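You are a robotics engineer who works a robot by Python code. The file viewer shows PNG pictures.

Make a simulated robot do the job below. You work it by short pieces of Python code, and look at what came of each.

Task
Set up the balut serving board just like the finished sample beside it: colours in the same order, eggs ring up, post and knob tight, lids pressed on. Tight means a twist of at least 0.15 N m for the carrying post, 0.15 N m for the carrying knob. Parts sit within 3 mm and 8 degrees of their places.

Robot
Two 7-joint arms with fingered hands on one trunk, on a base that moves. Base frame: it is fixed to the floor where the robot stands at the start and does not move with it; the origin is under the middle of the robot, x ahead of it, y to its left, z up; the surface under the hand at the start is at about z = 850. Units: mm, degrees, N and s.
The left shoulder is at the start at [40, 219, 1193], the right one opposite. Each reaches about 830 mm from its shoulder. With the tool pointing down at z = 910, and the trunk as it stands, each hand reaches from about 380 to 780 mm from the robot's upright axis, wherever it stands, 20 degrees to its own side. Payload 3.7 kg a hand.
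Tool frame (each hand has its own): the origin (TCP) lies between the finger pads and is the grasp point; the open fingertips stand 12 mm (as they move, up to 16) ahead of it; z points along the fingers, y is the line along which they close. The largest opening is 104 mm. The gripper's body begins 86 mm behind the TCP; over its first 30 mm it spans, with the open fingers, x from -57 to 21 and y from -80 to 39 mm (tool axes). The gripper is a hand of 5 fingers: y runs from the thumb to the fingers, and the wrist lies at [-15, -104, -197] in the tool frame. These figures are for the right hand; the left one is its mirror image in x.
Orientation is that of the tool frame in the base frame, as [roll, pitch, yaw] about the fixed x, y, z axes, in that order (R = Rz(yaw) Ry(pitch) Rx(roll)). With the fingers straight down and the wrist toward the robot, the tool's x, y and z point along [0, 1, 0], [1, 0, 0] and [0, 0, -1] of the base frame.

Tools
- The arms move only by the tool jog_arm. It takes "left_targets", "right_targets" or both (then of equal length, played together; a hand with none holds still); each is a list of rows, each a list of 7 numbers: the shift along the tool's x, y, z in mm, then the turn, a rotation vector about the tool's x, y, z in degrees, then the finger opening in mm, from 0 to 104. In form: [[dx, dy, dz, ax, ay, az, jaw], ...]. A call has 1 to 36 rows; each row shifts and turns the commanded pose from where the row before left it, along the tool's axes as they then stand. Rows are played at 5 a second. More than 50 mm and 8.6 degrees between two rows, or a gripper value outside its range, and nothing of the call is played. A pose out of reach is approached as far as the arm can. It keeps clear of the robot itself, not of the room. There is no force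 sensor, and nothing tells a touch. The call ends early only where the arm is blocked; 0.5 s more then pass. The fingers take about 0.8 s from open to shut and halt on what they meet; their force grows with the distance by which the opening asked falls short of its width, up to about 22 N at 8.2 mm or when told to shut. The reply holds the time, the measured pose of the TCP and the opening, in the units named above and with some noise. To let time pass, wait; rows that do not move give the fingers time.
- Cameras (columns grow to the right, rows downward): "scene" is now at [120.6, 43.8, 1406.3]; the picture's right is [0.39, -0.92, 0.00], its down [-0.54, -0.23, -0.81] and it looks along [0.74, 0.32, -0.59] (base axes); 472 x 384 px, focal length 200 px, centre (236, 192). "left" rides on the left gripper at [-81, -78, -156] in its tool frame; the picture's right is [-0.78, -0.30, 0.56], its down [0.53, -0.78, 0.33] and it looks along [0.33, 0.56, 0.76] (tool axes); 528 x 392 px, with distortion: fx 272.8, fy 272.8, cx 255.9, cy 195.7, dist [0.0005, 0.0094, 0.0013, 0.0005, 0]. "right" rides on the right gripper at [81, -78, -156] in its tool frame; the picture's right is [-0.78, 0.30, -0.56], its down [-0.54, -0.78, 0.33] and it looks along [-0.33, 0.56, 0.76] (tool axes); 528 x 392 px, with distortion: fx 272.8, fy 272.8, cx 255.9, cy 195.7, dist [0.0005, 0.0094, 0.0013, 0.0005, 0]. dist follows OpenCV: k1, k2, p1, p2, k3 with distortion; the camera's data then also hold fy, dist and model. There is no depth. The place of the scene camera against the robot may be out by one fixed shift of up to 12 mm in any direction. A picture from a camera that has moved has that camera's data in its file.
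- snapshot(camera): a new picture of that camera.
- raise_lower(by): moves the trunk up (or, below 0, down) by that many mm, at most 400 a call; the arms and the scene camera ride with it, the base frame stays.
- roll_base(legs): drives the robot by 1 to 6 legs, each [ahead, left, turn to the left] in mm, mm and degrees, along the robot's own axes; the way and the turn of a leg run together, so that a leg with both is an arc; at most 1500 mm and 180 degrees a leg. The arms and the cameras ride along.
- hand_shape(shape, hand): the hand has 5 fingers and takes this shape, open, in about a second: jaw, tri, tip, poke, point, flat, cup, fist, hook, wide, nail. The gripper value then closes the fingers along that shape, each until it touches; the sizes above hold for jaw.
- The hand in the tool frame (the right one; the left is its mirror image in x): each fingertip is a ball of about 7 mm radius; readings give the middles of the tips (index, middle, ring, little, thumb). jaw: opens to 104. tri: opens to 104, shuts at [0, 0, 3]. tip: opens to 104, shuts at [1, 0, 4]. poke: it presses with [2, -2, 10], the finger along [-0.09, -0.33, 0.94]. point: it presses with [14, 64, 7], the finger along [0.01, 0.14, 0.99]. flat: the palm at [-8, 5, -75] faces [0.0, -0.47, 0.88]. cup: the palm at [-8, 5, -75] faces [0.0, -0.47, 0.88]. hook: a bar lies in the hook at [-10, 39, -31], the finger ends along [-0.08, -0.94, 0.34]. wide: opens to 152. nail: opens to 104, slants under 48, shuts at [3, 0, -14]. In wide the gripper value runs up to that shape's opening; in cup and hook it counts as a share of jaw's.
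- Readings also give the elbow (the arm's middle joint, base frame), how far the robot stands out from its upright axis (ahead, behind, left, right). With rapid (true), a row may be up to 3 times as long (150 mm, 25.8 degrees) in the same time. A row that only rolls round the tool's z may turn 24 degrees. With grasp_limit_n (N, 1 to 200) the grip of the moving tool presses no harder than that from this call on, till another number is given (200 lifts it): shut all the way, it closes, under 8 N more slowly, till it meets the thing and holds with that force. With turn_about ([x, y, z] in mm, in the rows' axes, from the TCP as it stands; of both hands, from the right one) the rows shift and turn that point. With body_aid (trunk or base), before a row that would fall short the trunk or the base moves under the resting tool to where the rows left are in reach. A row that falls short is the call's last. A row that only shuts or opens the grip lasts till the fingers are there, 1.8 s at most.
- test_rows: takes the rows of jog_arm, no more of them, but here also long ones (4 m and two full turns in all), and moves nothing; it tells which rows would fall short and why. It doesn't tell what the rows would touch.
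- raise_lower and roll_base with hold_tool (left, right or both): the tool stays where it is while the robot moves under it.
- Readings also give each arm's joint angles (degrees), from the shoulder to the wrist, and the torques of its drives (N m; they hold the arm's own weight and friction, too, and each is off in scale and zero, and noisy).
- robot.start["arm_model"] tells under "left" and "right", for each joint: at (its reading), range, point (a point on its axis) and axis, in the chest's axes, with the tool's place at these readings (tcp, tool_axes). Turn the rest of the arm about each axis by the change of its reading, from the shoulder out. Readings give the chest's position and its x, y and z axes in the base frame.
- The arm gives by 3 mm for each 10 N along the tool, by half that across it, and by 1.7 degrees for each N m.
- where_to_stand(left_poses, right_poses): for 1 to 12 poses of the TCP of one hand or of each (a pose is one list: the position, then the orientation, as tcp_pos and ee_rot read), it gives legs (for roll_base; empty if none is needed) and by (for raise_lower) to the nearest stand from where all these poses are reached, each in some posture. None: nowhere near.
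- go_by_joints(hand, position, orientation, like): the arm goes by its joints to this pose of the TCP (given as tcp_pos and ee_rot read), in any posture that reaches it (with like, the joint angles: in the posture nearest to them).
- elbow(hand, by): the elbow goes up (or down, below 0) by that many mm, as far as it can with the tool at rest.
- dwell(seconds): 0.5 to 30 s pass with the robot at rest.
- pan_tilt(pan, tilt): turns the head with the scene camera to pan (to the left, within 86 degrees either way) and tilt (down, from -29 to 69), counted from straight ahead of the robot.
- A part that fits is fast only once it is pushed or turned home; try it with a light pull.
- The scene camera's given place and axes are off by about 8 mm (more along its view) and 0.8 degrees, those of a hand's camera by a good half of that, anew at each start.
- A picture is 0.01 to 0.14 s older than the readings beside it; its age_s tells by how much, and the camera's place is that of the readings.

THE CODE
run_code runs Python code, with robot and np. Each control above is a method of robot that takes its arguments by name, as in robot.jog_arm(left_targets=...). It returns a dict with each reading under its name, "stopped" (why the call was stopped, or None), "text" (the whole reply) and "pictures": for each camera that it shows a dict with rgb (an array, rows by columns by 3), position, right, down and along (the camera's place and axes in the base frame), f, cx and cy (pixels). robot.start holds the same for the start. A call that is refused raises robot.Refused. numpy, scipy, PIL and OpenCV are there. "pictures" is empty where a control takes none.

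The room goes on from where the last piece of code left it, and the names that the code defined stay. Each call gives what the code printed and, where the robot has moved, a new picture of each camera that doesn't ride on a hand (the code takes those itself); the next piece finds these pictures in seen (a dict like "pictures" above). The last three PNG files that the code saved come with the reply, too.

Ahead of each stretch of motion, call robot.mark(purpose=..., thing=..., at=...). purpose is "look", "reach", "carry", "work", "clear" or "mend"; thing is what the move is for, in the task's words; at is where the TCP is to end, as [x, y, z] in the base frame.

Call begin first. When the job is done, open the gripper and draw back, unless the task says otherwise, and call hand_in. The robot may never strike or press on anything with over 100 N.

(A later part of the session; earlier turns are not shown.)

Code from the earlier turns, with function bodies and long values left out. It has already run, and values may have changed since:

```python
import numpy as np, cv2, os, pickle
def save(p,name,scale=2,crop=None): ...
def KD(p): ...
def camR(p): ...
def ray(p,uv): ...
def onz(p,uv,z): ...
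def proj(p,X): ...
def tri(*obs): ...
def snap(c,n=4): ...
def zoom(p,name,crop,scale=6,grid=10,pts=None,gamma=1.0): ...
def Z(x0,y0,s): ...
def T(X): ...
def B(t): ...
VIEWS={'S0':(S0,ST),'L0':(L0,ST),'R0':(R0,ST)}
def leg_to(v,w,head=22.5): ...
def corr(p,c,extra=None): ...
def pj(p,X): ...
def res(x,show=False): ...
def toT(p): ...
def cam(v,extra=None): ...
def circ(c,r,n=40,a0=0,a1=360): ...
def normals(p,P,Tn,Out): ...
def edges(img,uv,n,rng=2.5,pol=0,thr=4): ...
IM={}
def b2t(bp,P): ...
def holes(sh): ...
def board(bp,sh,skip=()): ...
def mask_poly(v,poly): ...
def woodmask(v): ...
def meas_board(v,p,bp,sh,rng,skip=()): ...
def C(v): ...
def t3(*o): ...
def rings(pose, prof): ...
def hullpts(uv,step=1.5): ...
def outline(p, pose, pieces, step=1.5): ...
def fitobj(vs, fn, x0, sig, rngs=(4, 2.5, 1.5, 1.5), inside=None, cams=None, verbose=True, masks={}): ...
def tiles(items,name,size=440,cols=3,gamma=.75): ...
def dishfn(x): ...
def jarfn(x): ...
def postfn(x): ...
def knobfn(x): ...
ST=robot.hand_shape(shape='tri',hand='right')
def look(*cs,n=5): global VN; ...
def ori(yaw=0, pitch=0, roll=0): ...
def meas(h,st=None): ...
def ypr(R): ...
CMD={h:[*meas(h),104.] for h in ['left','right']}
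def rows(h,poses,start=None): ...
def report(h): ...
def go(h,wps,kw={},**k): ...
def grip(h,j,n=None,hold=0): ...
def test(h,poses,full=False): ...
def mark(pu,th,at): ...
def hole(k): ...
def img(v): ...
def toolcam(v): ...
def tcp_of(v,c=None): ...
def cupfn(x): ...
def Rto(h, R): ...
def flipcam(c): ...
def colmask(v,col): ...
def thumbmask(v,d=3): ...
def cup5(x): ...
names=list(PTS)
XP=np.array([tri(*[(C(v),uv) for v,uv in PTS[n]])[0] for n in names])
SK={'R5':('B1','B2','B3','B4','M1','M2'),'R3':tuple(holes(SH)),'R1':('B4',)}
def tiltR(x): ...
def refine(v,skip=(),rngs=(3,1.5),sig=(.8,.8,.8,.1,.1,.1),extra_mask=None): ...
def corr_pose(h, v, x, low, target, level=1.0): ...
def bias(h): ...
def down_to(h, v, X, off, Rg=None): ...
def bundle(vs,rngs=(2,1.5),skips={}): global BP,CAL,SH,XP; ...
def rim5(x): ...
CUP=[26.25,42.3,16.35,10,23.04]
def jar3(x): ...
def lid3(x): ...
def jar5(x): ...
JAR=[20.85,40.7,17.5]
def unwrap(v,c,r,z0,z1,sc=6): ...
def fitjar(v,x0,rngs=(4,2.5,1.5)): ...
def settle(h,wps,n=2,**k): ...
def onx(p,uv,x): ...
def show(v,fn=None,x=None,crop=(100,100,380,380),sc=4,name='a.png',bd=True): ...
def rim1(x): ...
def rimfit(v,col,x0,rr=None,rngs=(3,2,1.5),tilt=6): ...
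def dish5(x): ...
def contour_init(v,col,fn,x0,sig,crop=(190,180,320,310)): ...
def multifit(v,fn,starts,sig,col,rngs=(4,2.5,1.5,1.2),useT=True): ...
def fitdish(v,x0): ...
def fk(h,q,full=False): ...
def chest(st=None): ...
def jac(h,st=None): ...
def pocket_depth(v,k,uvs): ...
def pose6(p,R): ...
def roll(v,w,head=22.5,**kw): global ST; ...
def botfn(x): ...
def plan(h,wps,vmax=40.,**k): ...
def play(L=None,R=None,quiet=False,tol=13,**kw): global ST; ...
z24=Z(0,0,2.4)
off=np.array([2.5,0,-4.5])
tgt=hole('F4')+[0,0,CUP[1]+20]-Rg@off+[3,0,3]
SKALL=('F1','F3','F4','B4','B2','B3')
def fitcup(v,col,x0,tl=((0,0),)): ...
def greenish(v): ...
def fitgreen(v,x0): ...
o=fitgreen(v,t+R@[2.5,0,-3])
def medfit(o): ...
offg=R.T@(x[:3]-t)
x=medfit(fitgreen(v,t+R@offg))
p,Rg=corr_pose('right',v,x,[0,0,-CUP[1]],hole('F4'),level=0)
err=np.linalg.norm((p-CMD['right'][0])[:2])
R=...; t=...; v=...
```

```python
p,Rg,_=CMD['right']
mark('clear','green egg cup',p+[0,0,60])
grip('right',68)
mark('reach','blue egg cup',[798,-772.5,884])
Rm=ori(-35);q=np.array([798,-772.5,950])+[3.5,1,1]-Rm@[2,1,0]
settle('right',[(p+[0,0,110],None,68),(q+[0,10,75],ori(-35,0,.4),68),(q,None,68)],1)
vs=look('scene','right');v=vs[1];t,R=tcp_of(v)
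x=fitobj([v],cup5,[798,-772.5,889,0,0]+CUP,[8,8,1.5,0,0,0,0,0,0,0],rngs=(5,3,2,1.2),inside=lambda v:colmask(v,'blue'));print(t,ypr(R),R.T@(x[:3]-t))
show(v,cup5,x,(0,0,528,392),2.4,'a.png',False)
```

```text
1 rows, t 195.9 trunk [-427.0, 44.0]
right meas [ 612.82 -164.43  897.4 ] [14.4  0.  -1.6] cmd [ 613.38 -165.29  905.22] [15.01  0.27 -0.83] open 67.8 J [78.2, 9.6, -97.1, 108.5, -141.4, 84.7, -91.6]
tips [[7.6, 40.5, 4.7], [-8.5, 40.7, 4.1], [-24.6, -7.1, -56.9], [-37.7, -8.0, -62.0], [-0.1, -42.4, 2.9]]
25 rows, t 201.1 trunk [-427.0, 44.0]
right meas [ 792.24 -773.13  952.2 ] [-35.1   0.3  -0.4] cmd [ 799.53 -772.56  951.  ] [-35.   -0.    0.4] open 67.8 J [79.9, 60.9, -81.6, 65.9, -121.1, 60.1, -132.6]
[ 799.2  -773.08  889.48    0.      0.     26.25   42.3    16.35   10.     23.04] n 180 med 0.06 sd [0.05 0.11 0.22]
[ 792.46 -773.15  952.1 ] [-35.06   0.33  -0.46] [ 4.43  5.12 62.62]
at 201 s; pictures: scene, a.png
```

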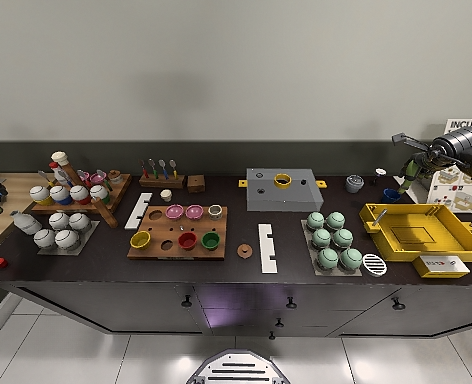

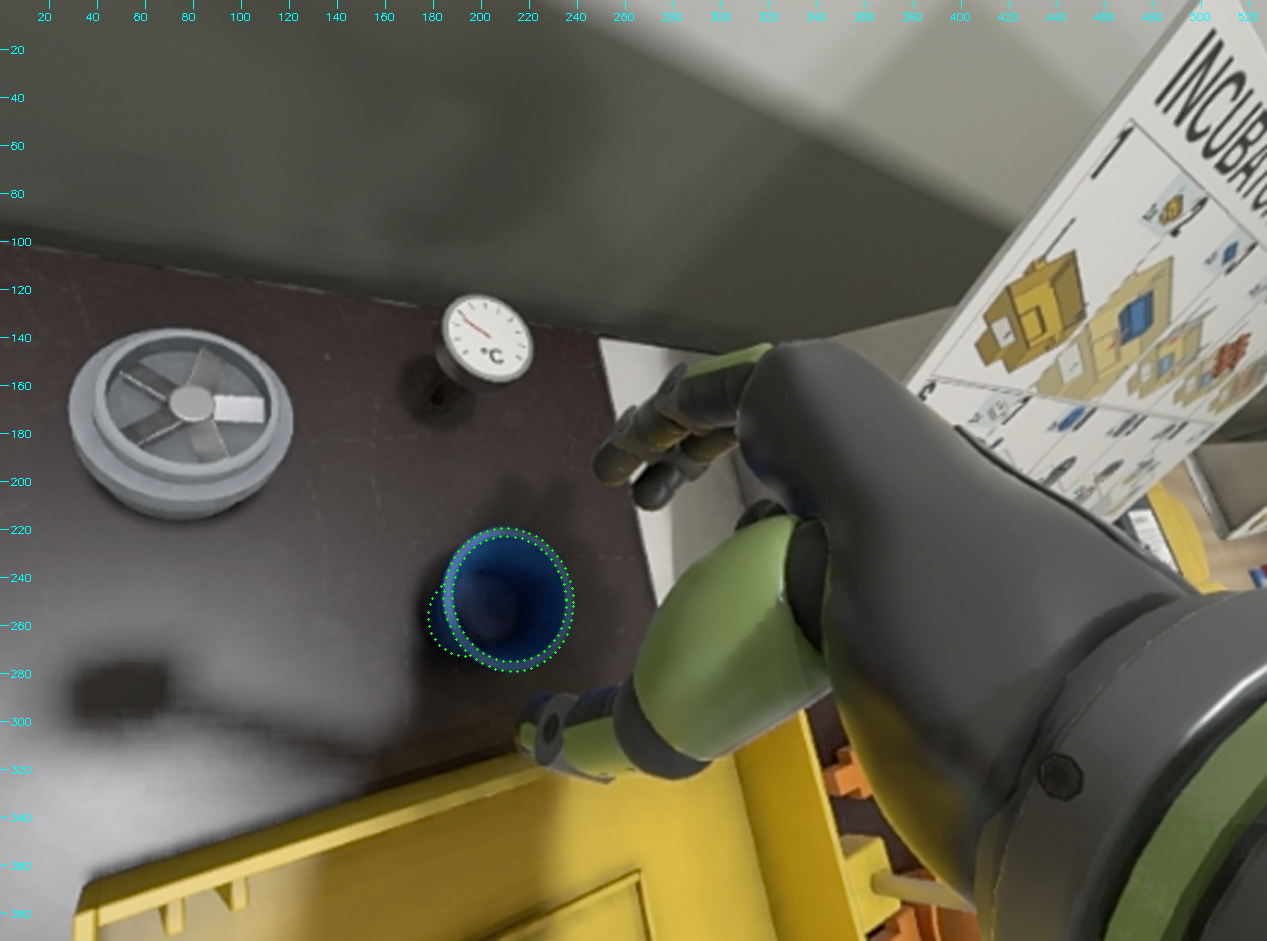

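```python
print('box wall',onz(C(v),z24(350,803),907),onz(C(v),z24(500,758),907))
p=down_to('right',v,x[:3],[2,0.5,-3])
go('right',[(p+[0,0,28],None,68),(p,None,68,15)])
grip('right',0,8)
off=np.array([2.5,-1,-4.5]);Rg=ori(25,.3,.5)
tgt=hole('F2')+[0,0,CUP[1]+18]-Rg@off+[3,0,5]
mark('carry','blue egg cup',tgt-[0,0,35])
settle('right',[(p+[0,0,120],None,0),(tgt+[8,-15,62],Rg,0),(tgt,None,0,28)])
SKALL=('F1','F2','F3','F4','B4','B2','B3')
def fitcup(v,col,x0):
    mk=mask_poly(v,[(262,300),(262,270),(272,245),(283,232),(400,232),(400,300)])|mask_poly(v,[(222,272),(262,272),(262,310),(222,310)])
    return medfit([fitobj([v],cup5,[x0[0],x0[1],x0[2]+dz,a_,b_]+CUP,[8,8,8,8,8,0,0,0,0,0],rngs=(4,2.5,1.2),masks={v:mk},inside=lambda v:colmask(v,col)) for dz,a_,b_ in [(0,0,0),(-3,0,0),(2,0,0),(0,2,-2)]])
v=look('right');SK[v]=SKALL;refine(v,SK[v]);t,R=tcp_of(v)
x=fitcup(v,'blue',t+R@off);offg=R.T@(x[:3]-t);print(offg)
p,Rg=corr_pose('right',v,x,[0,0,-CUP[1]],hole('F2'))
show(v,cup5,x)
```

```text
box wall [ 748.84 -706.62  907.  ] [ 748.78 -750.86  907.  ]
6 rows, t 202.8 trunk [-427.0, 44.0]
right meas [ 798.89 -775.88  887.3 ] [-35.1   0.3  -0.4] cmd [ 804.72 -773.87  885.39] [-35.   -0.    0.4] open 67.8 J [73.3, 57.1, -82.7, 58.9, -122.1, 51.6, -131.4]
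1 rows, t 204.3 trunk [-427.0, 44.0]
right meas [ 798.91 -776.11  887.7 ] [-35.1   0.3  -0.4] cmd [ 804.72 -773.87  885.39] [-35.   -0.    0.4] open 41.4 J [73.3, 57.1, -82.7, 59.0, -122.1, 51.6, -131.4]
tips [[8.0, 27.0, 4.4], [-9.2, 25.6, 4.5], [-24.6, -7.1, -56.9], [-37.7, -8.0, -62.0], [-0.5, -31.6, 2.6]]
30 rows, t 210.5 trunk [-427.0, 44.0]
right meas [611.02 -31.85 924.7 ] [24.7 -0.4  0. ] cmd [612.42 -33.41 931.88] [25.   0.3  0.5] open 38.5 J [80.2, -10.1, -93.1, 86.9, -135.3, 78.1, -103.0]
R35 board pts 125 med 0.06 [ 0.13  1.05  0.6   0.04 -0.03  0.03]
[609.33 -29.95 924.25  -1.33  -0.67  26.25  42.3   16.35  10.    23.04] n 163 med 0.12 sd [0.47 0.09 0.72 0.34 0.42]
[609.32 -29.95 924.27  -1.34  -0.67  26.25  42.3   16.35  10.    23.04] n 165 med 0.12 sd [0.47 0.09 0.73 0.32 0.43]
[611.15 -30.56 923.42  14.27  -5.23  26.25  42.3   16.35  10.    23.04] n 91 med 0.34 sd [0.49 0.14 0.76 0.4  0.62]
[609.21 -29.93 924.44  -1.34  -0.59  26.25  42.3   16.35  10.    23.04] n 163 med 0.11 sd [0.47 0.09 0.73 0.32 0.43]
[ 2.59  0.21 -0.78]
foot [609.81 -30.94 881.99] err [ 2.36  0.67 10.89] move [ -1.87  -1.64 -10.94]
at 211 s; pictures: scene, a.png
```

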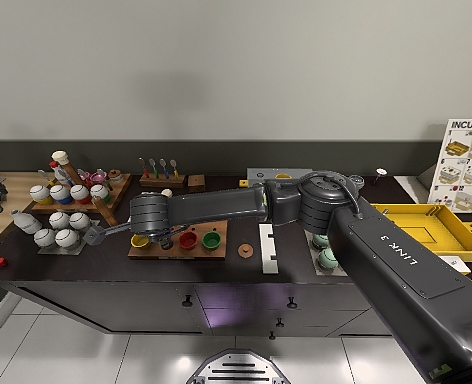

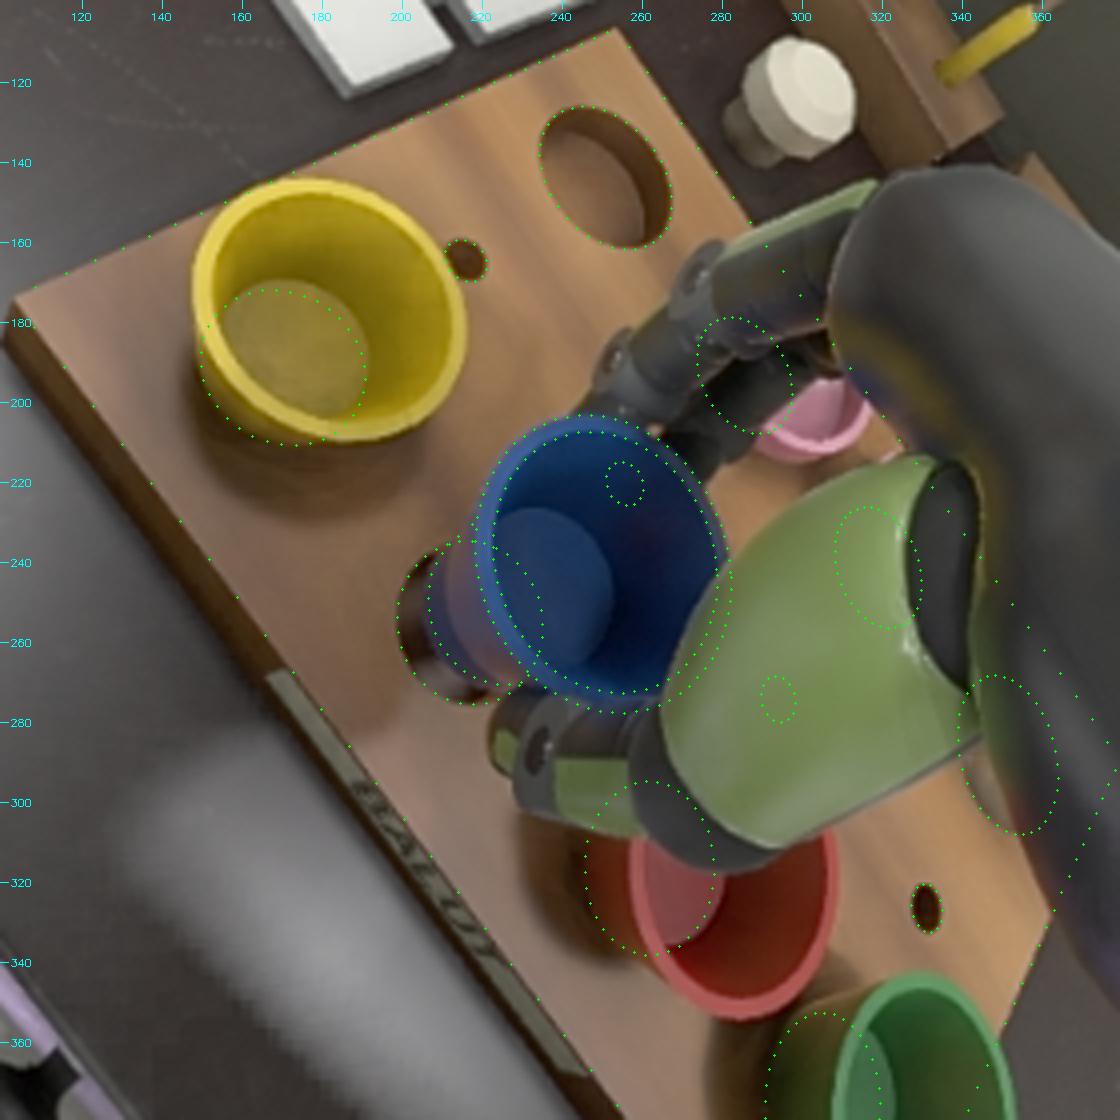

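```python
MKR=[[(262,300),(262,270),(272,245),(283,232),(400,232),(400,300)],[(222,272),(262,272),(262,310),(222,310)]]
def logimg(v):
    a=VIEWS[v][0]['rgb'].astype(float)+4;return np.dstack([np.log(a.mean(2))*70,np.log(a[...,1]/a[...,0])*70,np.log(a[...,2]/a[...,0])*50])
def fitcup2(v,x0):
    IM[v]=logimg(v);mk=mask_poly(v,MKR[0])|mask_poly(v,MKR[1])
    o=[fitobj([v],cup5,[x0[0],x0[1],x0[2]+dz,a_,b_]+CUP,[8,8,8,8,8,0,0,0,0,0],rngs=(2.5,2,1.2),masks={v:mk}) for dz,a_,b_ in [(0,0,0),(-2,0,0),(1,0,0),(0,-1,-1)]];del IM[v];return medfit(o)
x=fitcup2(v,t+R@[3,-.8,-2.5]);offg=R.T@(x[:3]-t);print(offg)
p,Rg=corr_pose('right',v,x,[0,0,-CUP[1]],hole('F2'))
show(v,cup5,x,(190,190,300,300),9,bd=False)
```

```text
[607.79 -29.74 926.57  -0.8    0.7   26.25  42.3   16.35  10.    23.04] n 218 med 0.19 sd [0.14 0.04 0.23 0.15 0.11]
[607.78 -29.73 926.59  -0.82   0.7   26.25  42.3   16.35  10.    23.04] n 219 med 0.19 sd [0.14 0.04 0.23 0.15 0.11]
[607.8  -29.74 926.56  -0.81   0.7   26.25  42.3   16.35  10.    23.04] n 218 med 0.19 sd [0.14 0.04 0.22 0.15 0.11]
[607.78 -29.73 926.59  -0.82   0.71  26.25  42.3   16.35  10.    23.04] n 219 med 0.19 sd [0.14 0.04 0.23 0.15 0.11]
[ 3.43 -1.11 -3.09]
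foot [607.26 -30.34 884.3 ] err [-0.19  1.27 13.2 ] move [ -0.29  -1.83 -13.2 ]
at 211 s; pictures: a.png
```

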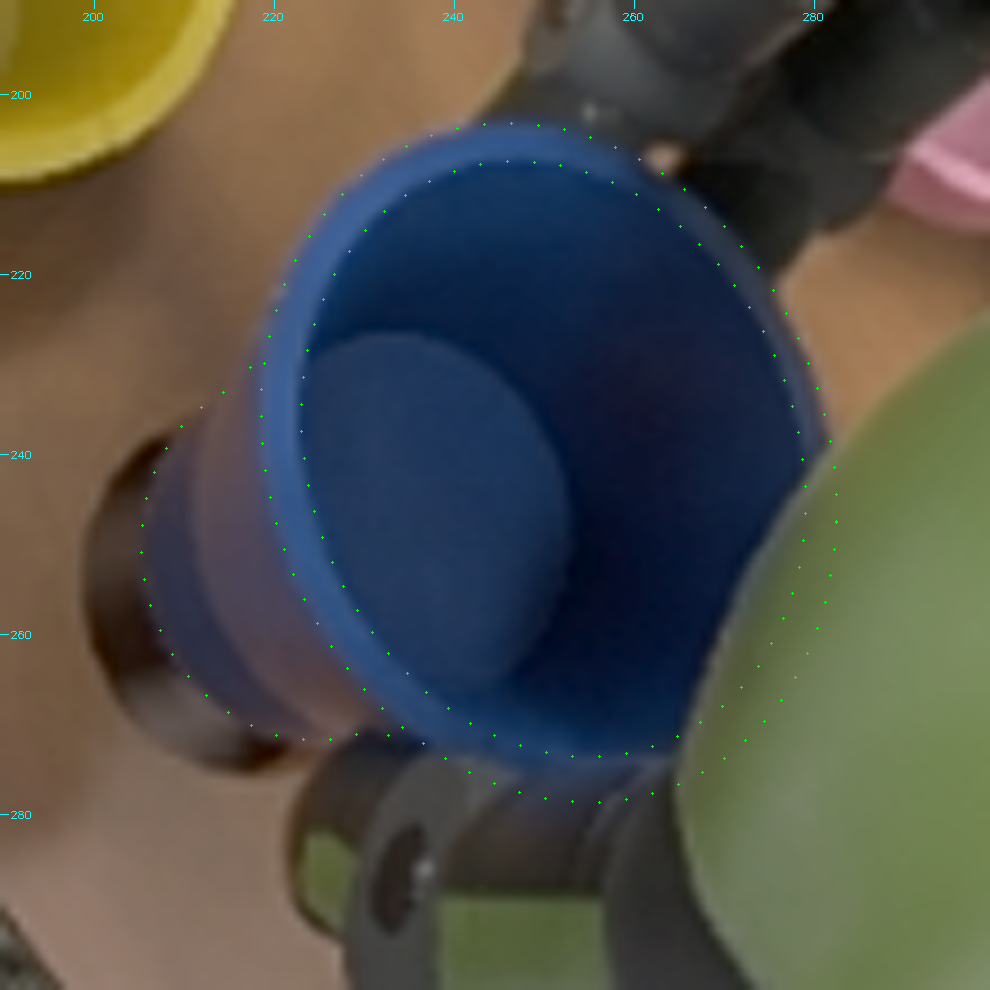

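```python
settle('right',[(p+[0,0,3],Rg,0)],1)
v=look('right');SK[v]=SKALL;refine(v,SK[v]);t,R=tcp_of(v)
x=fitcup2(v,t+R@offg);print(R.T@(x[:3]-t))
p,Rg=corr_pose('right',v,x,[0,0,-CUP[1]],hole('F2'),level=0)
show(v,cup5,x,(190,190,300,300),6,'b.png')
err=np.linalg.norm((p-CMD['right'][0])[:2])
if err<2:
    settle('right',[(p+[0,0,1],Rg,0,5),(p-[0,0,12.],None,0,7)],1)
    v=look('right');SK[v]=SKALL;refine(v,SK[v]);t,R=tcp_of(v);print('rim by hand pose',t+R@offg-hole('F2'),ST['right_joint torques'])
    show(v,rim5,[*(t+R@offg),0,0,CUP[0],CUP[4]],(190,190,300,300),6)
```

```text
3 rows, t 211.3 trunk [-427.0, 44.0]
right meas [611.65 -35.04 911.5 ] [24.7  0.7  0.3] cmd [612.13 -35.24 921.68] [24.99  1.29  0.95] open 38.4 J [79.2, -9.3, -94.6, 87.8, -137.6, 76.9, -101.4]
R36 board pts 118 med 0.06 [ 0.51 -0.49  0.08  0.04 -0.07 -0.07]
[607.42 -32.09 916.86  -0.26   0.32  26.25  42.3   16.35  10.    23.04] n 209 med 0.17 sd [0.17 0.04 0.26 0.15 0.13]
[607.4  -32.08 916.89  -0.28   0.34  26.25  42.3   16.35  10.    23.04] n 210 med 0.17 sd [0.17 0.04 0.25 0.14 0.12]
[607.42 -32.09 916.85  -0.27   0.32  26.25  42.3   16.35  10.    23.04] n 209 med 0.17 sd [0.17 0.04 0.26 0.15 0.13]
[607.42 -32.09 916.85  -0.26   0.31  26.25  42.3   16.35  10.    23.04] n 209 med 0.17 sd [0.17 0.04 0.26 0.15 0.13]
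[ 3.8  -1.67 -4.12]
foot [607.19 -32.28 874.56] err [-0.27 -0.67  3.46] move [ 0.27  0.67 -3.46]
4 rows, t 212.2 trunk [-427.0, 44.0]
right meas [610.56 -34.8  898.2 ] [24.7  0.8  0.2] cmd [612.39 -34.57 906.22] [24.99  1.29  0.95] open 38.0 J [77.9, -9.5, -96.1, 86.8, -139.0, 75.5, -100.8]
R37 board pts 115 med 0.06 [ 0.15  0.25  0.04  0.03 -0.02  0.02]
rim by hand pose [ 0.82  0.24 29.55] [16.53, -2.24, 7.02, 0.61, -0.34, -0.13, 0.11]
at 212 s; pictures: scene, b.png, a.png
```

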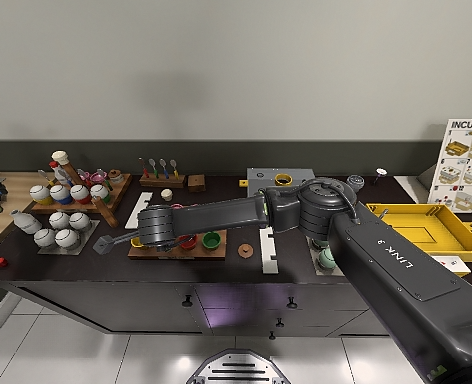

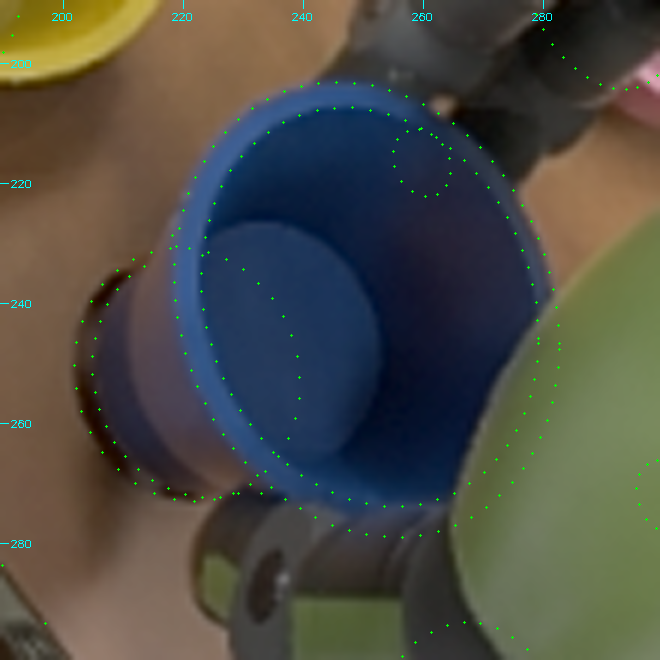

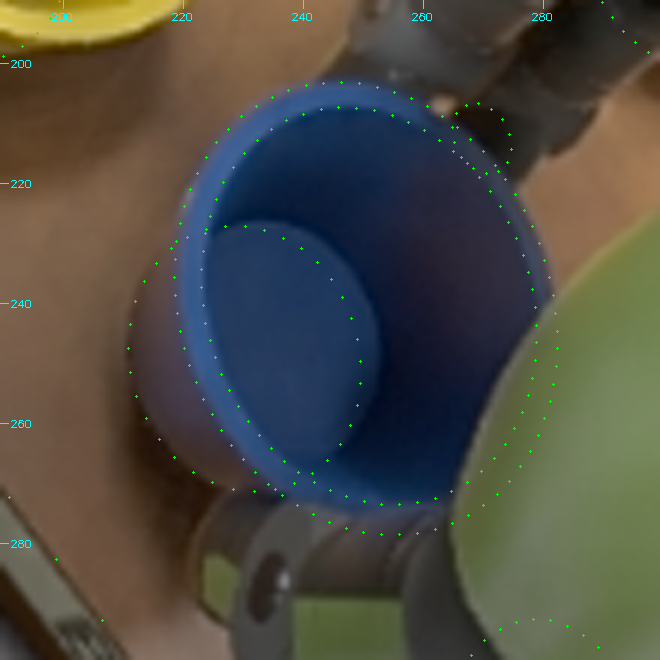

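```python
def lid5(x):
    rd,td,rk,hk=x[5:9]   # origin: centre of the disc's top
    return x[:5],[([(rk,0),(rk,hk)],True),([(rk,hk),(rk,hk-.01)],True),([(rd,0),(rd,-.01)],False),([(rd,0),(rd,-td)],False)]
def lidtop(x):
    rd,td,rk,hk=x[5:9];return x[:5],[([(rk,0),(rk,hk)],True),([(rd,0),(rd,-.01)],False)]
for k in ['R10','R11','R12','R14']: refine(k,SK.get(k,('F1','F3')))
xl=fitobj(['R9','R10','R12','R31','R0'],lidtop,[599.2,-258,854.7,0,0,21.2,4,7.1,14.4],[3,3,2,0,0,1,0,1,2],rngs=(1.5,1.2,1))
tiles([(k,*lidtop(xl)) for k in ['R9','R12','R31']],'a.png')
xsl=fitobj(['R1','R8','R2'],lidtop,[887.5,231.7,906,0,0,*xl[5:]],[4,4,4,0,0,0,0,0,0],rngs=(2,1.5,1.2))
tiles([(k,*lidtop(xsl)) for k in ['R1','R8','R5']],'b.png')
print('sample corner',XP[names.index('sBR')])
```

```text
R10 board pts 244 med 0.08 [ 0.26 -0.38 -0.49  0.05  0.    0.02]
R11 board pts 238 med 0.07 [ 0.68  0.05  0.45  0.05 -0.02  0.  ]
R12 board pts 37 med 0.10 [ 0.06 -0.38  0.18 -0.01 -0.03  0.02]
R14 board pts 158 med 0.14 [-0.33 -0.46  0.72  0.01 -0.   -0.01]
[ 599.61 -258.05  854.32    0.      0.     21.5     4.      6.8    15.4 ] n 559 med 0.20 sd [0.03 0.03 0.05 0.02 0.05]
[890.2  234.45 902.84   0.     0.    21.5    4.     6.8   15.4 ] n 245 med 0.13 sd [0.11 0.08 0.14]
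sample corner [928.01 198.59 872.08]
at 212 s; pictures: a.png, b.png
```

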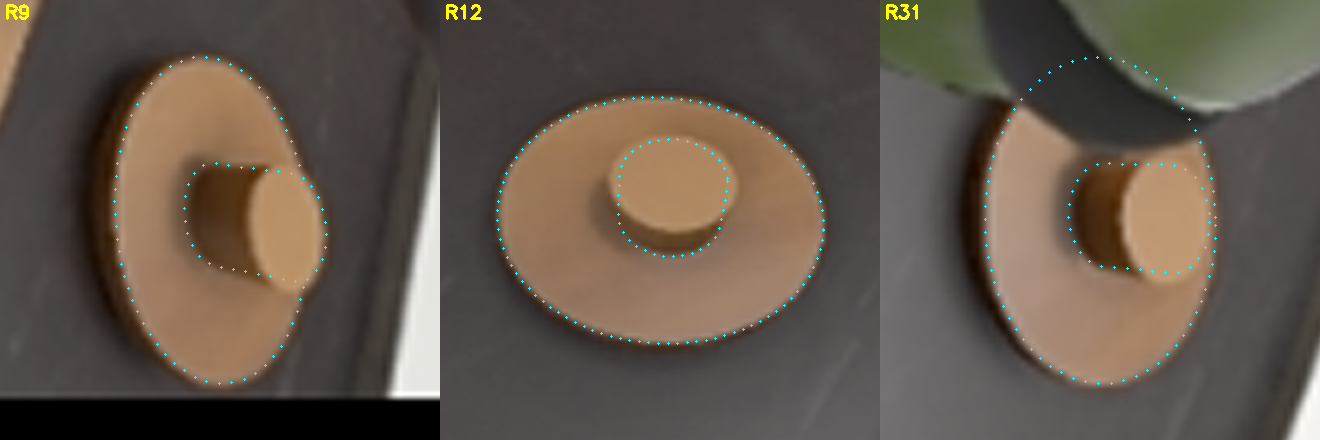

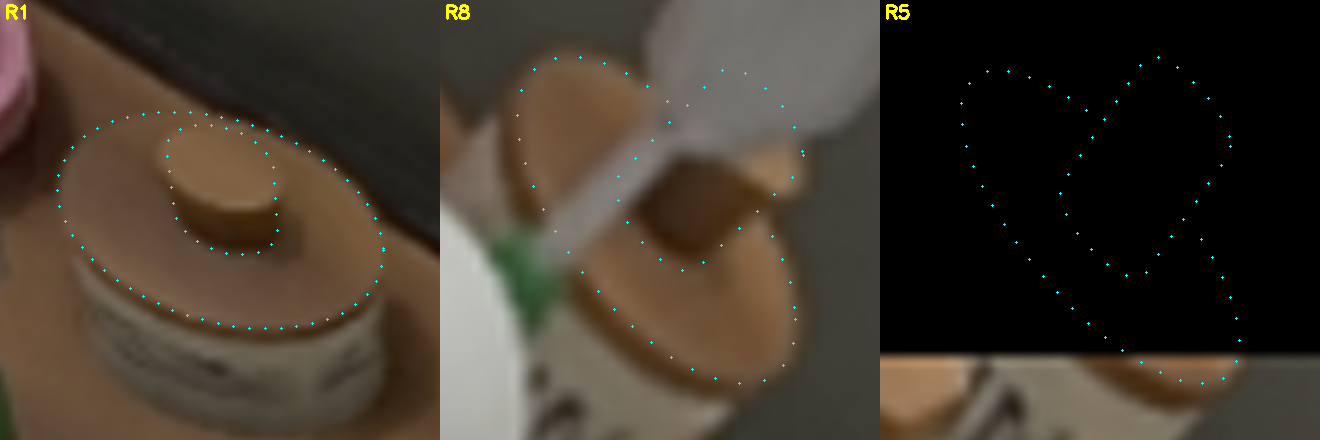

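```python
def lidtop(x):
    rd,r0,r1,hk=x[5:9];return x[:5],[([(r0,0),(r1,hk)],True),([(r1,hk),(r1,hk-.01)],True),([(rd,0),(rd,-.01)],False)]
xl=fitobj(['R9','R10','R12','R31','R0'],lidtop,[599.6,-258,854.3,0,0,21.5,6.6,7.9,14],[3,3,2,0,0,1,1,1,2],rngs=(1.2,1,1));LID=list(xl[5:])
p,Rg,_=CMD['right']
mark('clear','blue egg cup',p+[0,0,55])
grip('right',68)
mark('reach','salt jar lid',[*xl[:2],872])
Rm=ori(5);q=np.array([*xl[:2],915])+[3,0,5]-Rm@[2,-1.5,0]
settle('right',[(p+[0,0,58],None,68),(q+[0,15,42],ori(5,.3,.4),40),(q,None,36)],1)
vs=look('scene','right');v=vs[1];SK[v]=SKALL;refine(v,SKALL);t,R=tcp_of(v)
x=fitobj([v],lidtop,xl,[5,5,1.,0,0,0,0,0,0],rngs=(4,2,1.2),masks={v:thumbmask(v)});print(t,ypr(R),R.T@(x[:3]-t))
show(v,lidtop,x,(0,0,528,392),2.4,'a.png');print(ST['right_fingertips'])
```

```text
[ 599.56 -258.09  854.27    0.      0.     21.51    6.44    8.01   14.08] n 754 med 0.16 sd [0.02 0.02 0.05 0.02 0.06]
1 rows, t 213.7 trunk [-427.0, 44.0]
right meas [610.59 -33.95 896.4 ] [24.7  0.7  0.2] cmd [612.39 -34.57 906.22] [24.99  1.29  0.95] open 68.5 J [77.8, -9.5, -96.1, 86.8, -139.0, 75.5, -100.8]
tips [[9.4, 40.8, 3.2], [-8.8, 40.2, 3.7], [-25.4, -7.6, -56.7], [-37.7, -8.2, -63.6], [-0.3, -42.5, 2.2]]
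13 rows, t 216.8 trunk [-427.0, 44.0]
right meas [ 600.4  -258.98  914.8 ] [ 4.7 -0.2 -0.6] cmd [ 604.23 -259.95  920.  ] [5.  0.3 0.4] open 34.9 J [79.2, 24.7, -95.0, 123.3, -140.3, 91.2, -85.1]
R38 board pts 73 med 0.06 [ 0.91 -0.27  0.55 -0.02 -0.04  0.06]
[ 599.1  -257.87  854.73    0.      0.     21.51    6.44    8.01   14.08] n 169 med 0.09 sd [0.13 0.11 0.32]
[ 601.01 -259.42  915.43] [ 4.54 -0.17 -0.49] [ 2.22 -1.6  60.68]
[[9.3, 25.1, 3.6], [-8.9, 24.6, 3.7], [-25.1, -7.2, -54.6], [-36.0, -7.4, -61.6], [-0.1, -25.9, 3.0]]
at 217 s; pictures: scene, a.png
```

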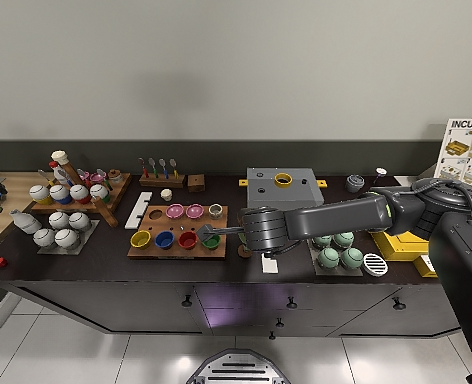

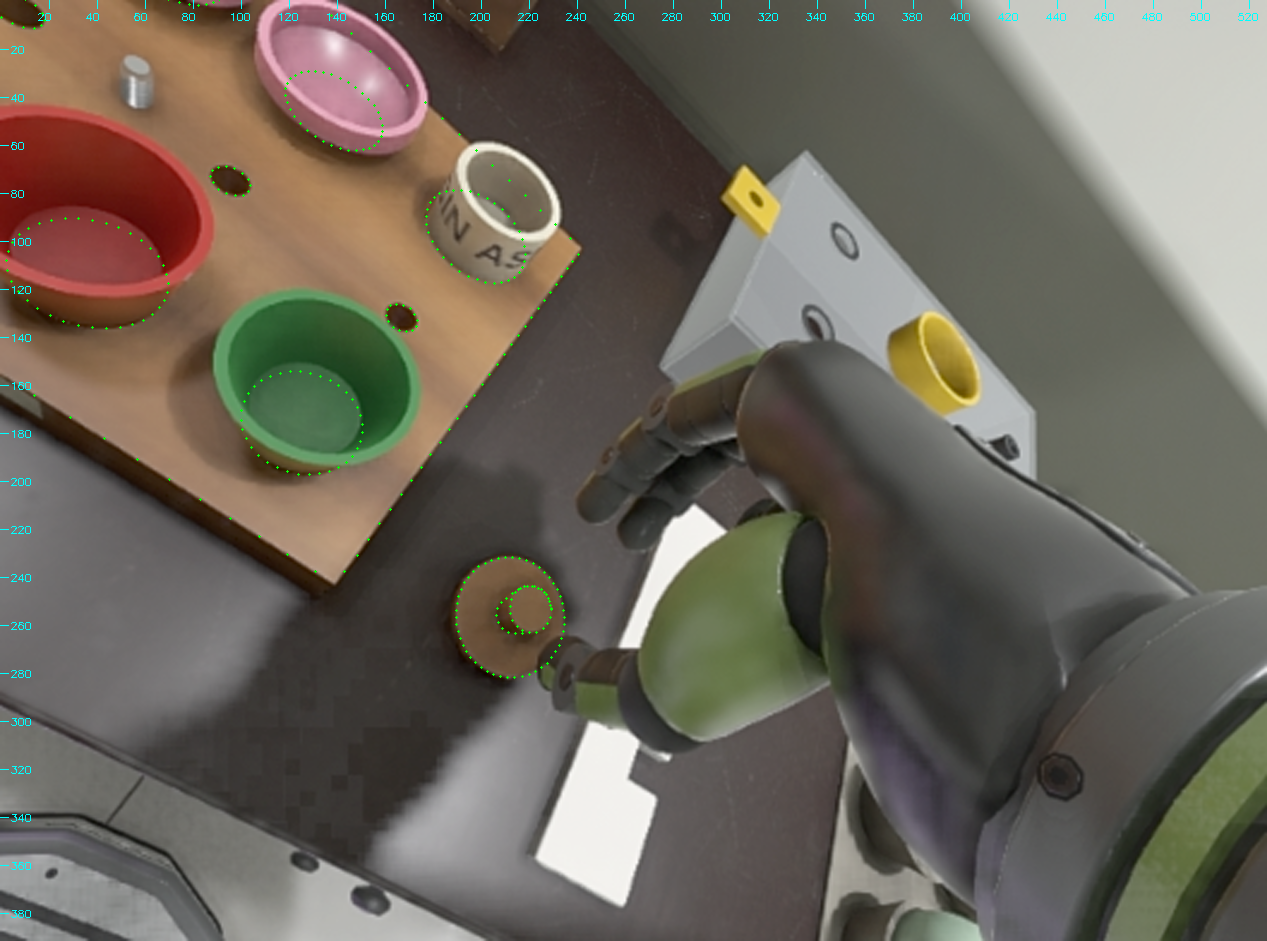

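```python
p=down_to('right',v,x[:3],[2.2,-2,17])
go('right',[(p+[0,0,18],None,34),(p,None,32,12)])
grip('right',0,6)
v=look('right');SK[v]=SKALL;refine(v,SKALL);t,R=tcp_of(v)
x=fitobj([v],lidtop,[*(t+R@[2.2,-2,17]),0,0]+LID,[5,5,5,3,3,0,0,0,0],rngs=(3,2,1.2),masks={v:thumbmask(v)},inside=lambda v:colmask(v,'wood'));print(R.T@(x[:3]-t),ST['right_joint torques'])
show(v,lidtop,x,(195,190,295,290),9)
```

```text
5 rows, t 218.1 trunk [-427.0, 44.0]
right meas [ 601.14 -260.58  872.5 ] [ 4.7 -0.2 -0.6] cmd [ 604.53 -260.29  876.32] [5.  0.3 0.4] open 32.5 J [74.9, 24.5, -99.4, 120.7, -146.7, 87.6, -83.8]
1 rows, t 219.6 trunk [-427.0, 44.0]
right meas [ 599.82 -260.36  872.4 ] [ 4.7 -0.1 -0.6] cmd [ 604.53 -260.29  876.32] [5.  0.3 0.4] open 5.2 J [75.0, 24.6, -99.3, 120.7, -146.7, 87.7, -83.7]
tips [[9.1, 8.7, 3.4], [-8.6, 8.3, 3.8], [-24.7, -7.4, -57.3], [-36.0, -7.9, -63.4], [0.0, -14.7, 3.6]]
R39 board pts 59 med 0.05 [-0.45  0.07  0.8   0.01 -0.01  0.07]
[ 598.98 -258.77  853.83    0.12    0.67   21.51    6.44    8.01   14.08] n 121 med 0.11 sd [0.22 0.15 0.35 0.42 0.45]
[ 2.09 -1.35 18.13] [15.78, 0.01, 7.06, 1.43, -0.4, 0.15, 0.06]
at 220 s; pictures: scene, a.png
```

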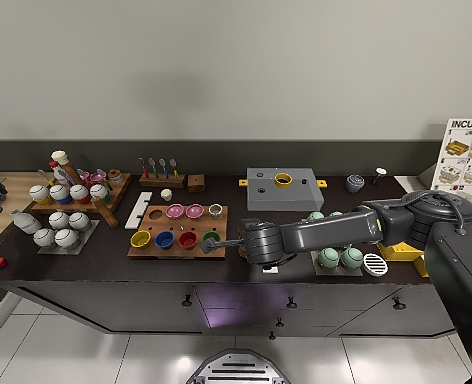

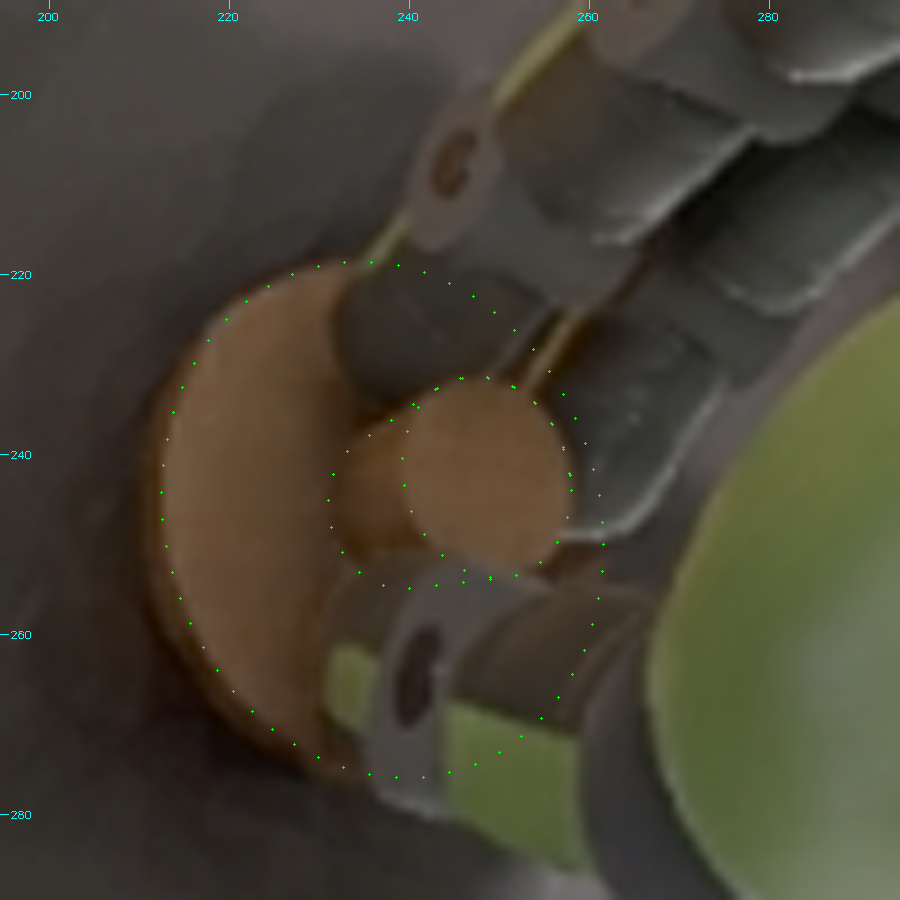

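```python
off=R.T@(x[:3]-t);Rg=ori(15,.3,.5);JT=hole('B4')+[0,0,30]
tgt=JT+[0,0,24]-Rg@off+[3,0,7]
mark('carry','salt jar lid',tgt-[0,0,20])
p=CMD['right'][0]
settle('right',[(p+[0,0,85],None,0),(tgt+[-5,-5,22],Rg,0),(tgt,None,0,20)])
v=look('right');SK[v]=SKALL;refine(v,SKALL);t,R=tcp_of(v)
def fitlid(v,x0): return multifit(v,lidtop,[[*x0[:3],a,b]+LID for a,b in [(0,0),(4,0),(-4,0),(0,4),(0,-4)]],[5,5,5,6,6,0,0,0,0],'wood',rngs=(3,2,1.2))
x=fitlid(v,t+R@off);print(R.T@(x[:3]-t))
xj=fitobj(['R38','R31','L24','R24'],rim5,[*JT,0,0,JAR[0],JAR[2]],[3,3,3,0,0,0,0],rngs=(1.5,1.2),inside=lambda v:colmask(v,'cream'));print(xj[:3]-hole('B4'))
show(v,lidtop,x,(160,170,300,310),7)
```

```text
12 rows, t 222.2 trunk [-427.0, 44.0]
right meas [ 718.75 -166.1   943.8 ] [14.6 -0.2 -0.5] cmd [ 721.34 -166.07  950.22] [15.   0.3  0.5] open 5.2 J [82.7, 9.4, -90.3, 89.2, -131.9, 74.3, -109.5]
R40 board pts 96 med 0.11 [-0.69 -0.03 -0.61 -0.07  0.05  0.04]
64 [ 710.71 -161.28  932.6    -1.4     6.35   21.51    6.44    8.01   14.08]
59 [ 710.68 -161.26  932.58   -0.83    6.18   21.51    6.44    8.01   14.08]
56 [ 710.56 -161.21  932.51   -0.19    6.63   21.51    6.44    8.01   14.08]
[ 6.06 -6.01 10.65]
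[ 717.54 -165.25  898.99    0.      0.     20.85   17.5 ] n 433 med 0.27 sd [0.04 0.03 0.07]
[ 1.   -1.03 27.9 ]
at 222 s; pictures: scene, a.png
```

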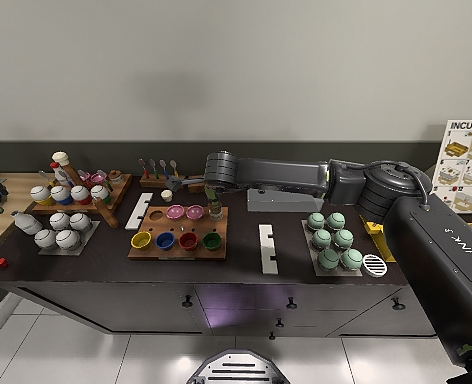

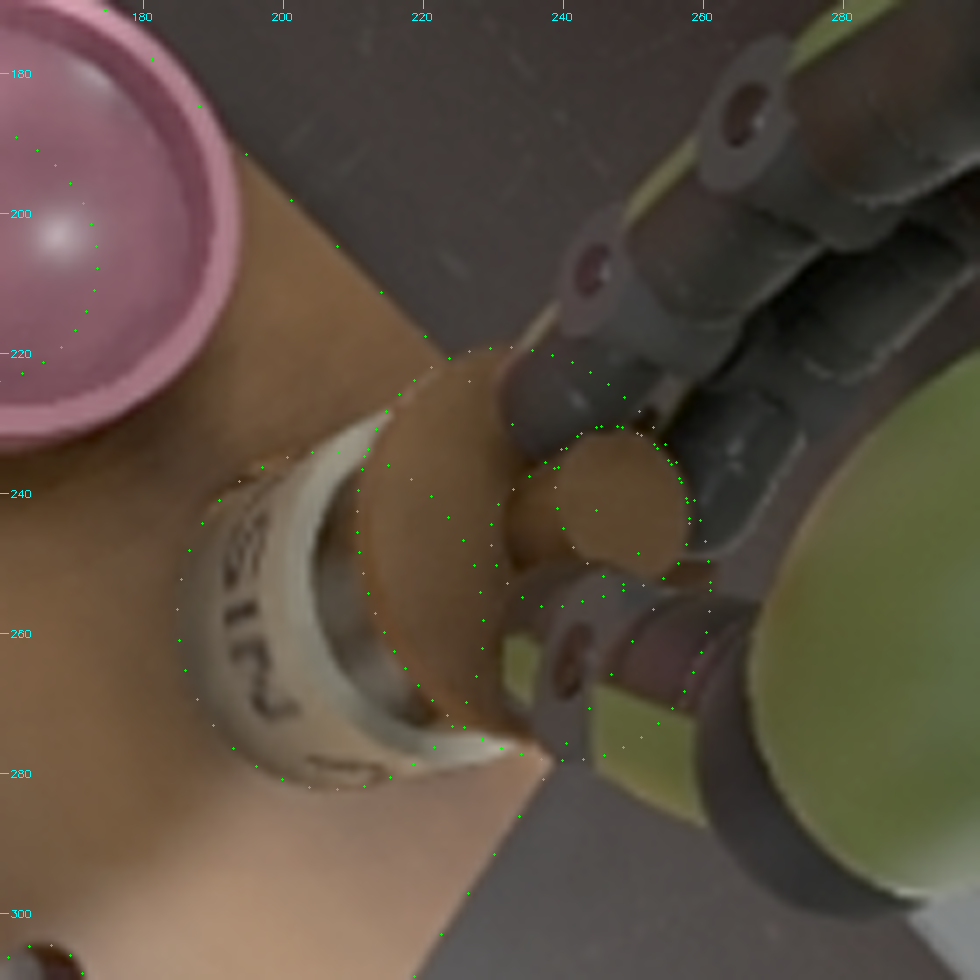

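```python
def lid5(x):
    rd,r0,r1,hk,td=x[5:10];return x[:5],[([(r1,hk),(r1,hk-.01)],True),([(r0,0),(r1,hk)],True),([(rd,0),(rd,-td)],False)]
MKL=[(232,300),(229,262),(232,250),(262,250),(262,225),(232,225),(232,212),(330,150),(400,300)]
def lidmask(v):
    m=mask_poly(v,[(228,300),(228,256),(236,250),(300,250),(300,300)])|mask_poly(v,[(229,222),(236,214),(300,180),(300,250),(261,250),(260,236),(252,228),(238,231),(229,228)]);return m
x=fitobj([v],lid5,[*(t+R@off),0,0]+LID+[3.5],[.5,.5,.5,.5,.5,0,0,0,0,2],rngs=(1.5,1.2,1),masks={v:lidmask(v)});print(R.T@(x[:3]-t))
LID5=list(x[5:])
xj=fitobj([v],rim5,[*JT,0,0,JAR[0],JAR[2]],[.3,.3,3,0,0,0,0],rngs=(1.5,1.2),inside=lambda v:colmask(v,'cream'),masks={v:mask_poly(v,[(215,200),(211,245),(222,272),(240,274),(240,300),(320,300),(320,200)])});print(xj[:3]-hole('B4'))
c=C(v);zoom(VIEWS[v][0],'a.png',(175,205,275,295),10,gamma=.6,pts=np.vstack([a for a,_ in outline(c,*lid5(x),2)]+[a for a,_ in outline(c,*rim5(xj),2)]))
```

```text
[ 716.56 -163.79  925.25   -0.15    0.39   21.51    6.44    8.01   14.08    3.93] n 106 med 0.13 sd [0.24 0.12 0.35 0.35 0.41]
[ 2.2  -0.97 18.02]
[ 716.23 -164.39  901.88    0.      0.     20.85   17.5 ] n 30 med 0.13 sd [0.23 0.16 0.63]
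[-0.31 -0.18 30.79]
at 222 s; pictures: a.png
```

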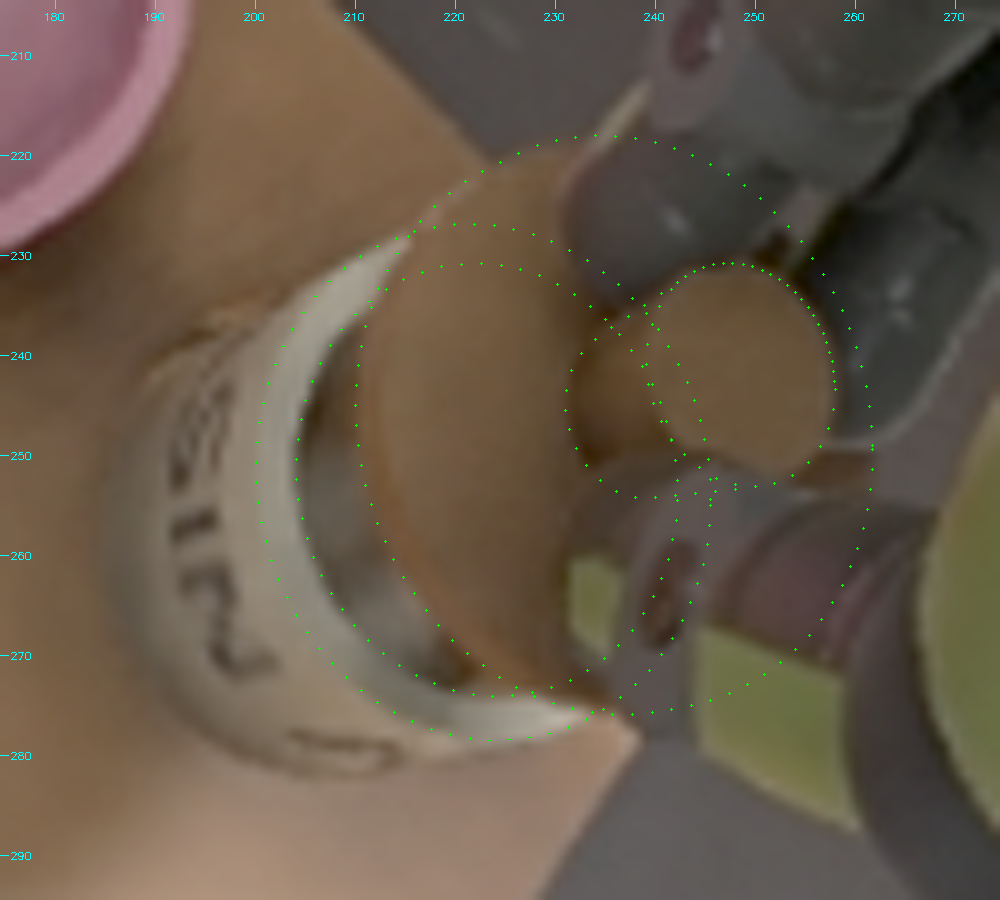

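```python
JT=hole('B4')+[-.15,-.1,30];off=R.T@(x[:3]-t)
p,Rg=corr_pose('right',v,x,[0,0,0],JT+[0,0,10.5],level=.5)
settle('right',[(p,Rg,0,10)],1)
def lidlook():
    v=look('right');SK[v]=SKALL;refine(v,SKALL);t,R=tcp_of(v)
    x=fitobj([v],lid5,[*(t+R@off),0,0]+LID5,[1,1,1,1,1,0,0,0,0,0],rngs=(1.5,1.2,1),masks={v:lidmask(v)});print('in hand',R.T@(x[:3]-t),'to jar',x[:3]-JT,'by hand pose',t+R@off-JT,ST['right_joint torques'],ST['right_fingertips'])
    zoom(VIEWS[v][0],'a.png',(175,205,275,295),8,gamma=.6,pts=np.vstack([a for a,_ in outline(C(v),*lid5(x),2)]+[pj(C(v),circ(JT,JAR[0])[0])]));return v,x
v,x=lidlook()
```

```text
foot [ 716.56 -163.79  925.25] err [ 0.16  0.53 13.65] move [ -0.22  -0.55 -13.65]
4 rows, t 223.2 trunk [-427.0, 44.0]
right meas [ 718.54 -167.64  930.  ] [14.6 -0.2 -0.6] cmd [ 721.12 -166.62  936.57] [15.    0.51  0.52] open 5.2 J [81.5, 9.5, -91.3, 88.8, -133.3, 73.2, -109.0]
R41 board pts 92 med 0.15 [ 0.45  0.27  0.84 -0.01 -0.07  0.03]
[ 717.03 -164.86  911.32   -0.02    0.28   21.51    6.44    8.01   14.08    3.93] n 107 med 0.12 sd [0.2  0.1  0.34 0.43 0.58]
in hand [ 2.19 -0.85 18.14] to jar [ 0.63 -0.54 10.22] by hand pose [ 0.51 -0.56 10.34] [19.48, -0.82, 7.69, -0.07, -0.33, -0.19, 0.05] [[8.9, 9.1, 4.4], [-9.3, 6.6, 4.1], [-24.7, -4.5, -64.9], [-37.0, -5.3, -70.1], [0.0, -14.7, 3.6]]
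at 223 s; pictures: scene, a.png
```

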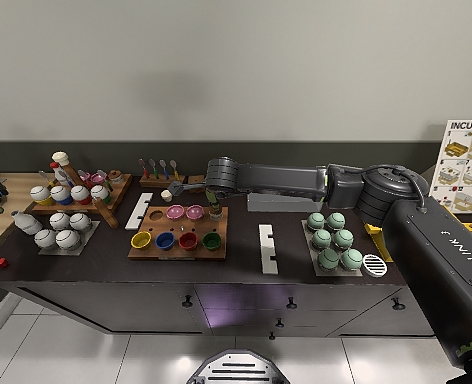

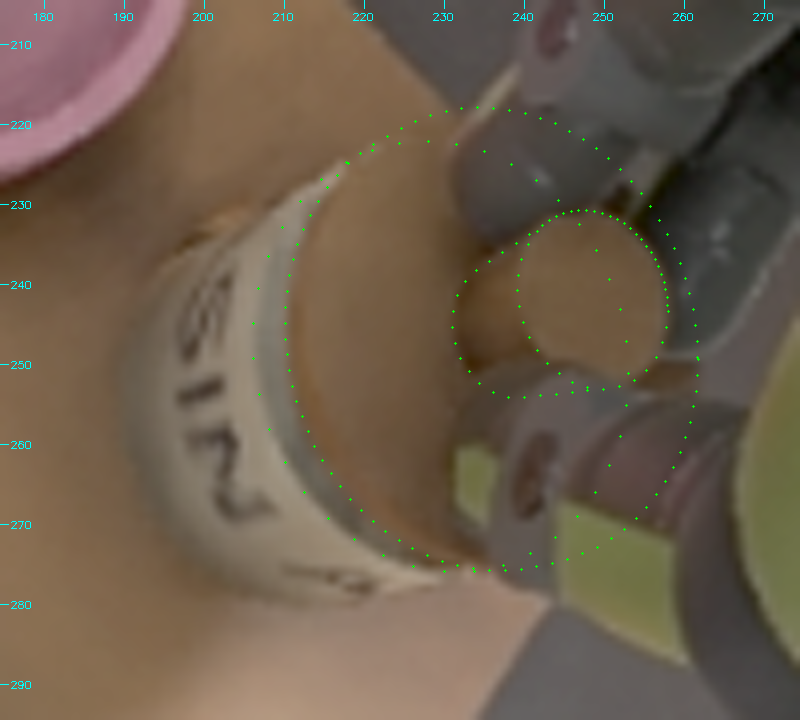

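```python
def force(h,base):
    d=np.array(ST[h+'_joint torques'])-np.array(base);J=jac(h);w=1/np.array([1,1,.45,.45,.12,.12,.06]);A=J[:3].T*w[:,None]
    return -np.linalg.lstsq(A,d*w,rcond=None)[0]
base=np.mean([VIEWS[k][1]['right_joint torques'] for k in ['R40','R41']],0)
mark('work','salt jar lid',CMD['right'][0]-[0,0,18])
p=CMD['right'][0]+[-.5,.5,0]
settle('right',[(p-[0,0,1.5],None,0,4),(p-[0,0,9.5],None,0,4)],1)
v,x=lidlook();print('F',force('right',base))
```

```text
4 rows, t 224.1 trunk [-427.0, 44.0]
right meas [ 718.04 -166.78  922.3 ] [14.6 -0.1 -0.5] cmd [ 720.62 -166.12  927.07] [15.    0.51  0.52] open 3.1 J [80.7, 9.4, -91.9, 88.7, -134.2, 72.5, -108.5]
R42 board pts 96 med 0.15 [ 0.77  0.38  0.36 -0.02 -0.06  0.1 ]
[ 716.86 -164.76  902.42    0.52   -0.04   21.51    6.44    8.01   14.08    3.93] n 110 med 0.08 sd [0.17 0.11 0.32 0.45 0.52]
in hand [ 2.1  -0.47 18.88] to jar [ 0.47 -0.44  1.32] by hand pose [-0.04 -0.47  2.19] [17.85, -0.58, 6.92, 0.65, -0.22, -0.06, 0.03] [[8.9, 9.1, 4.4], [-9.3, 6.6, 4.1], [-24.7, -4.5, -64.9], [-37.0, -5.4, -71.6], [0.0, -14.7, 3.6]]
F [ 0.22 -0.11  2.07]
at 224 s; pictures: scene, a.png
```

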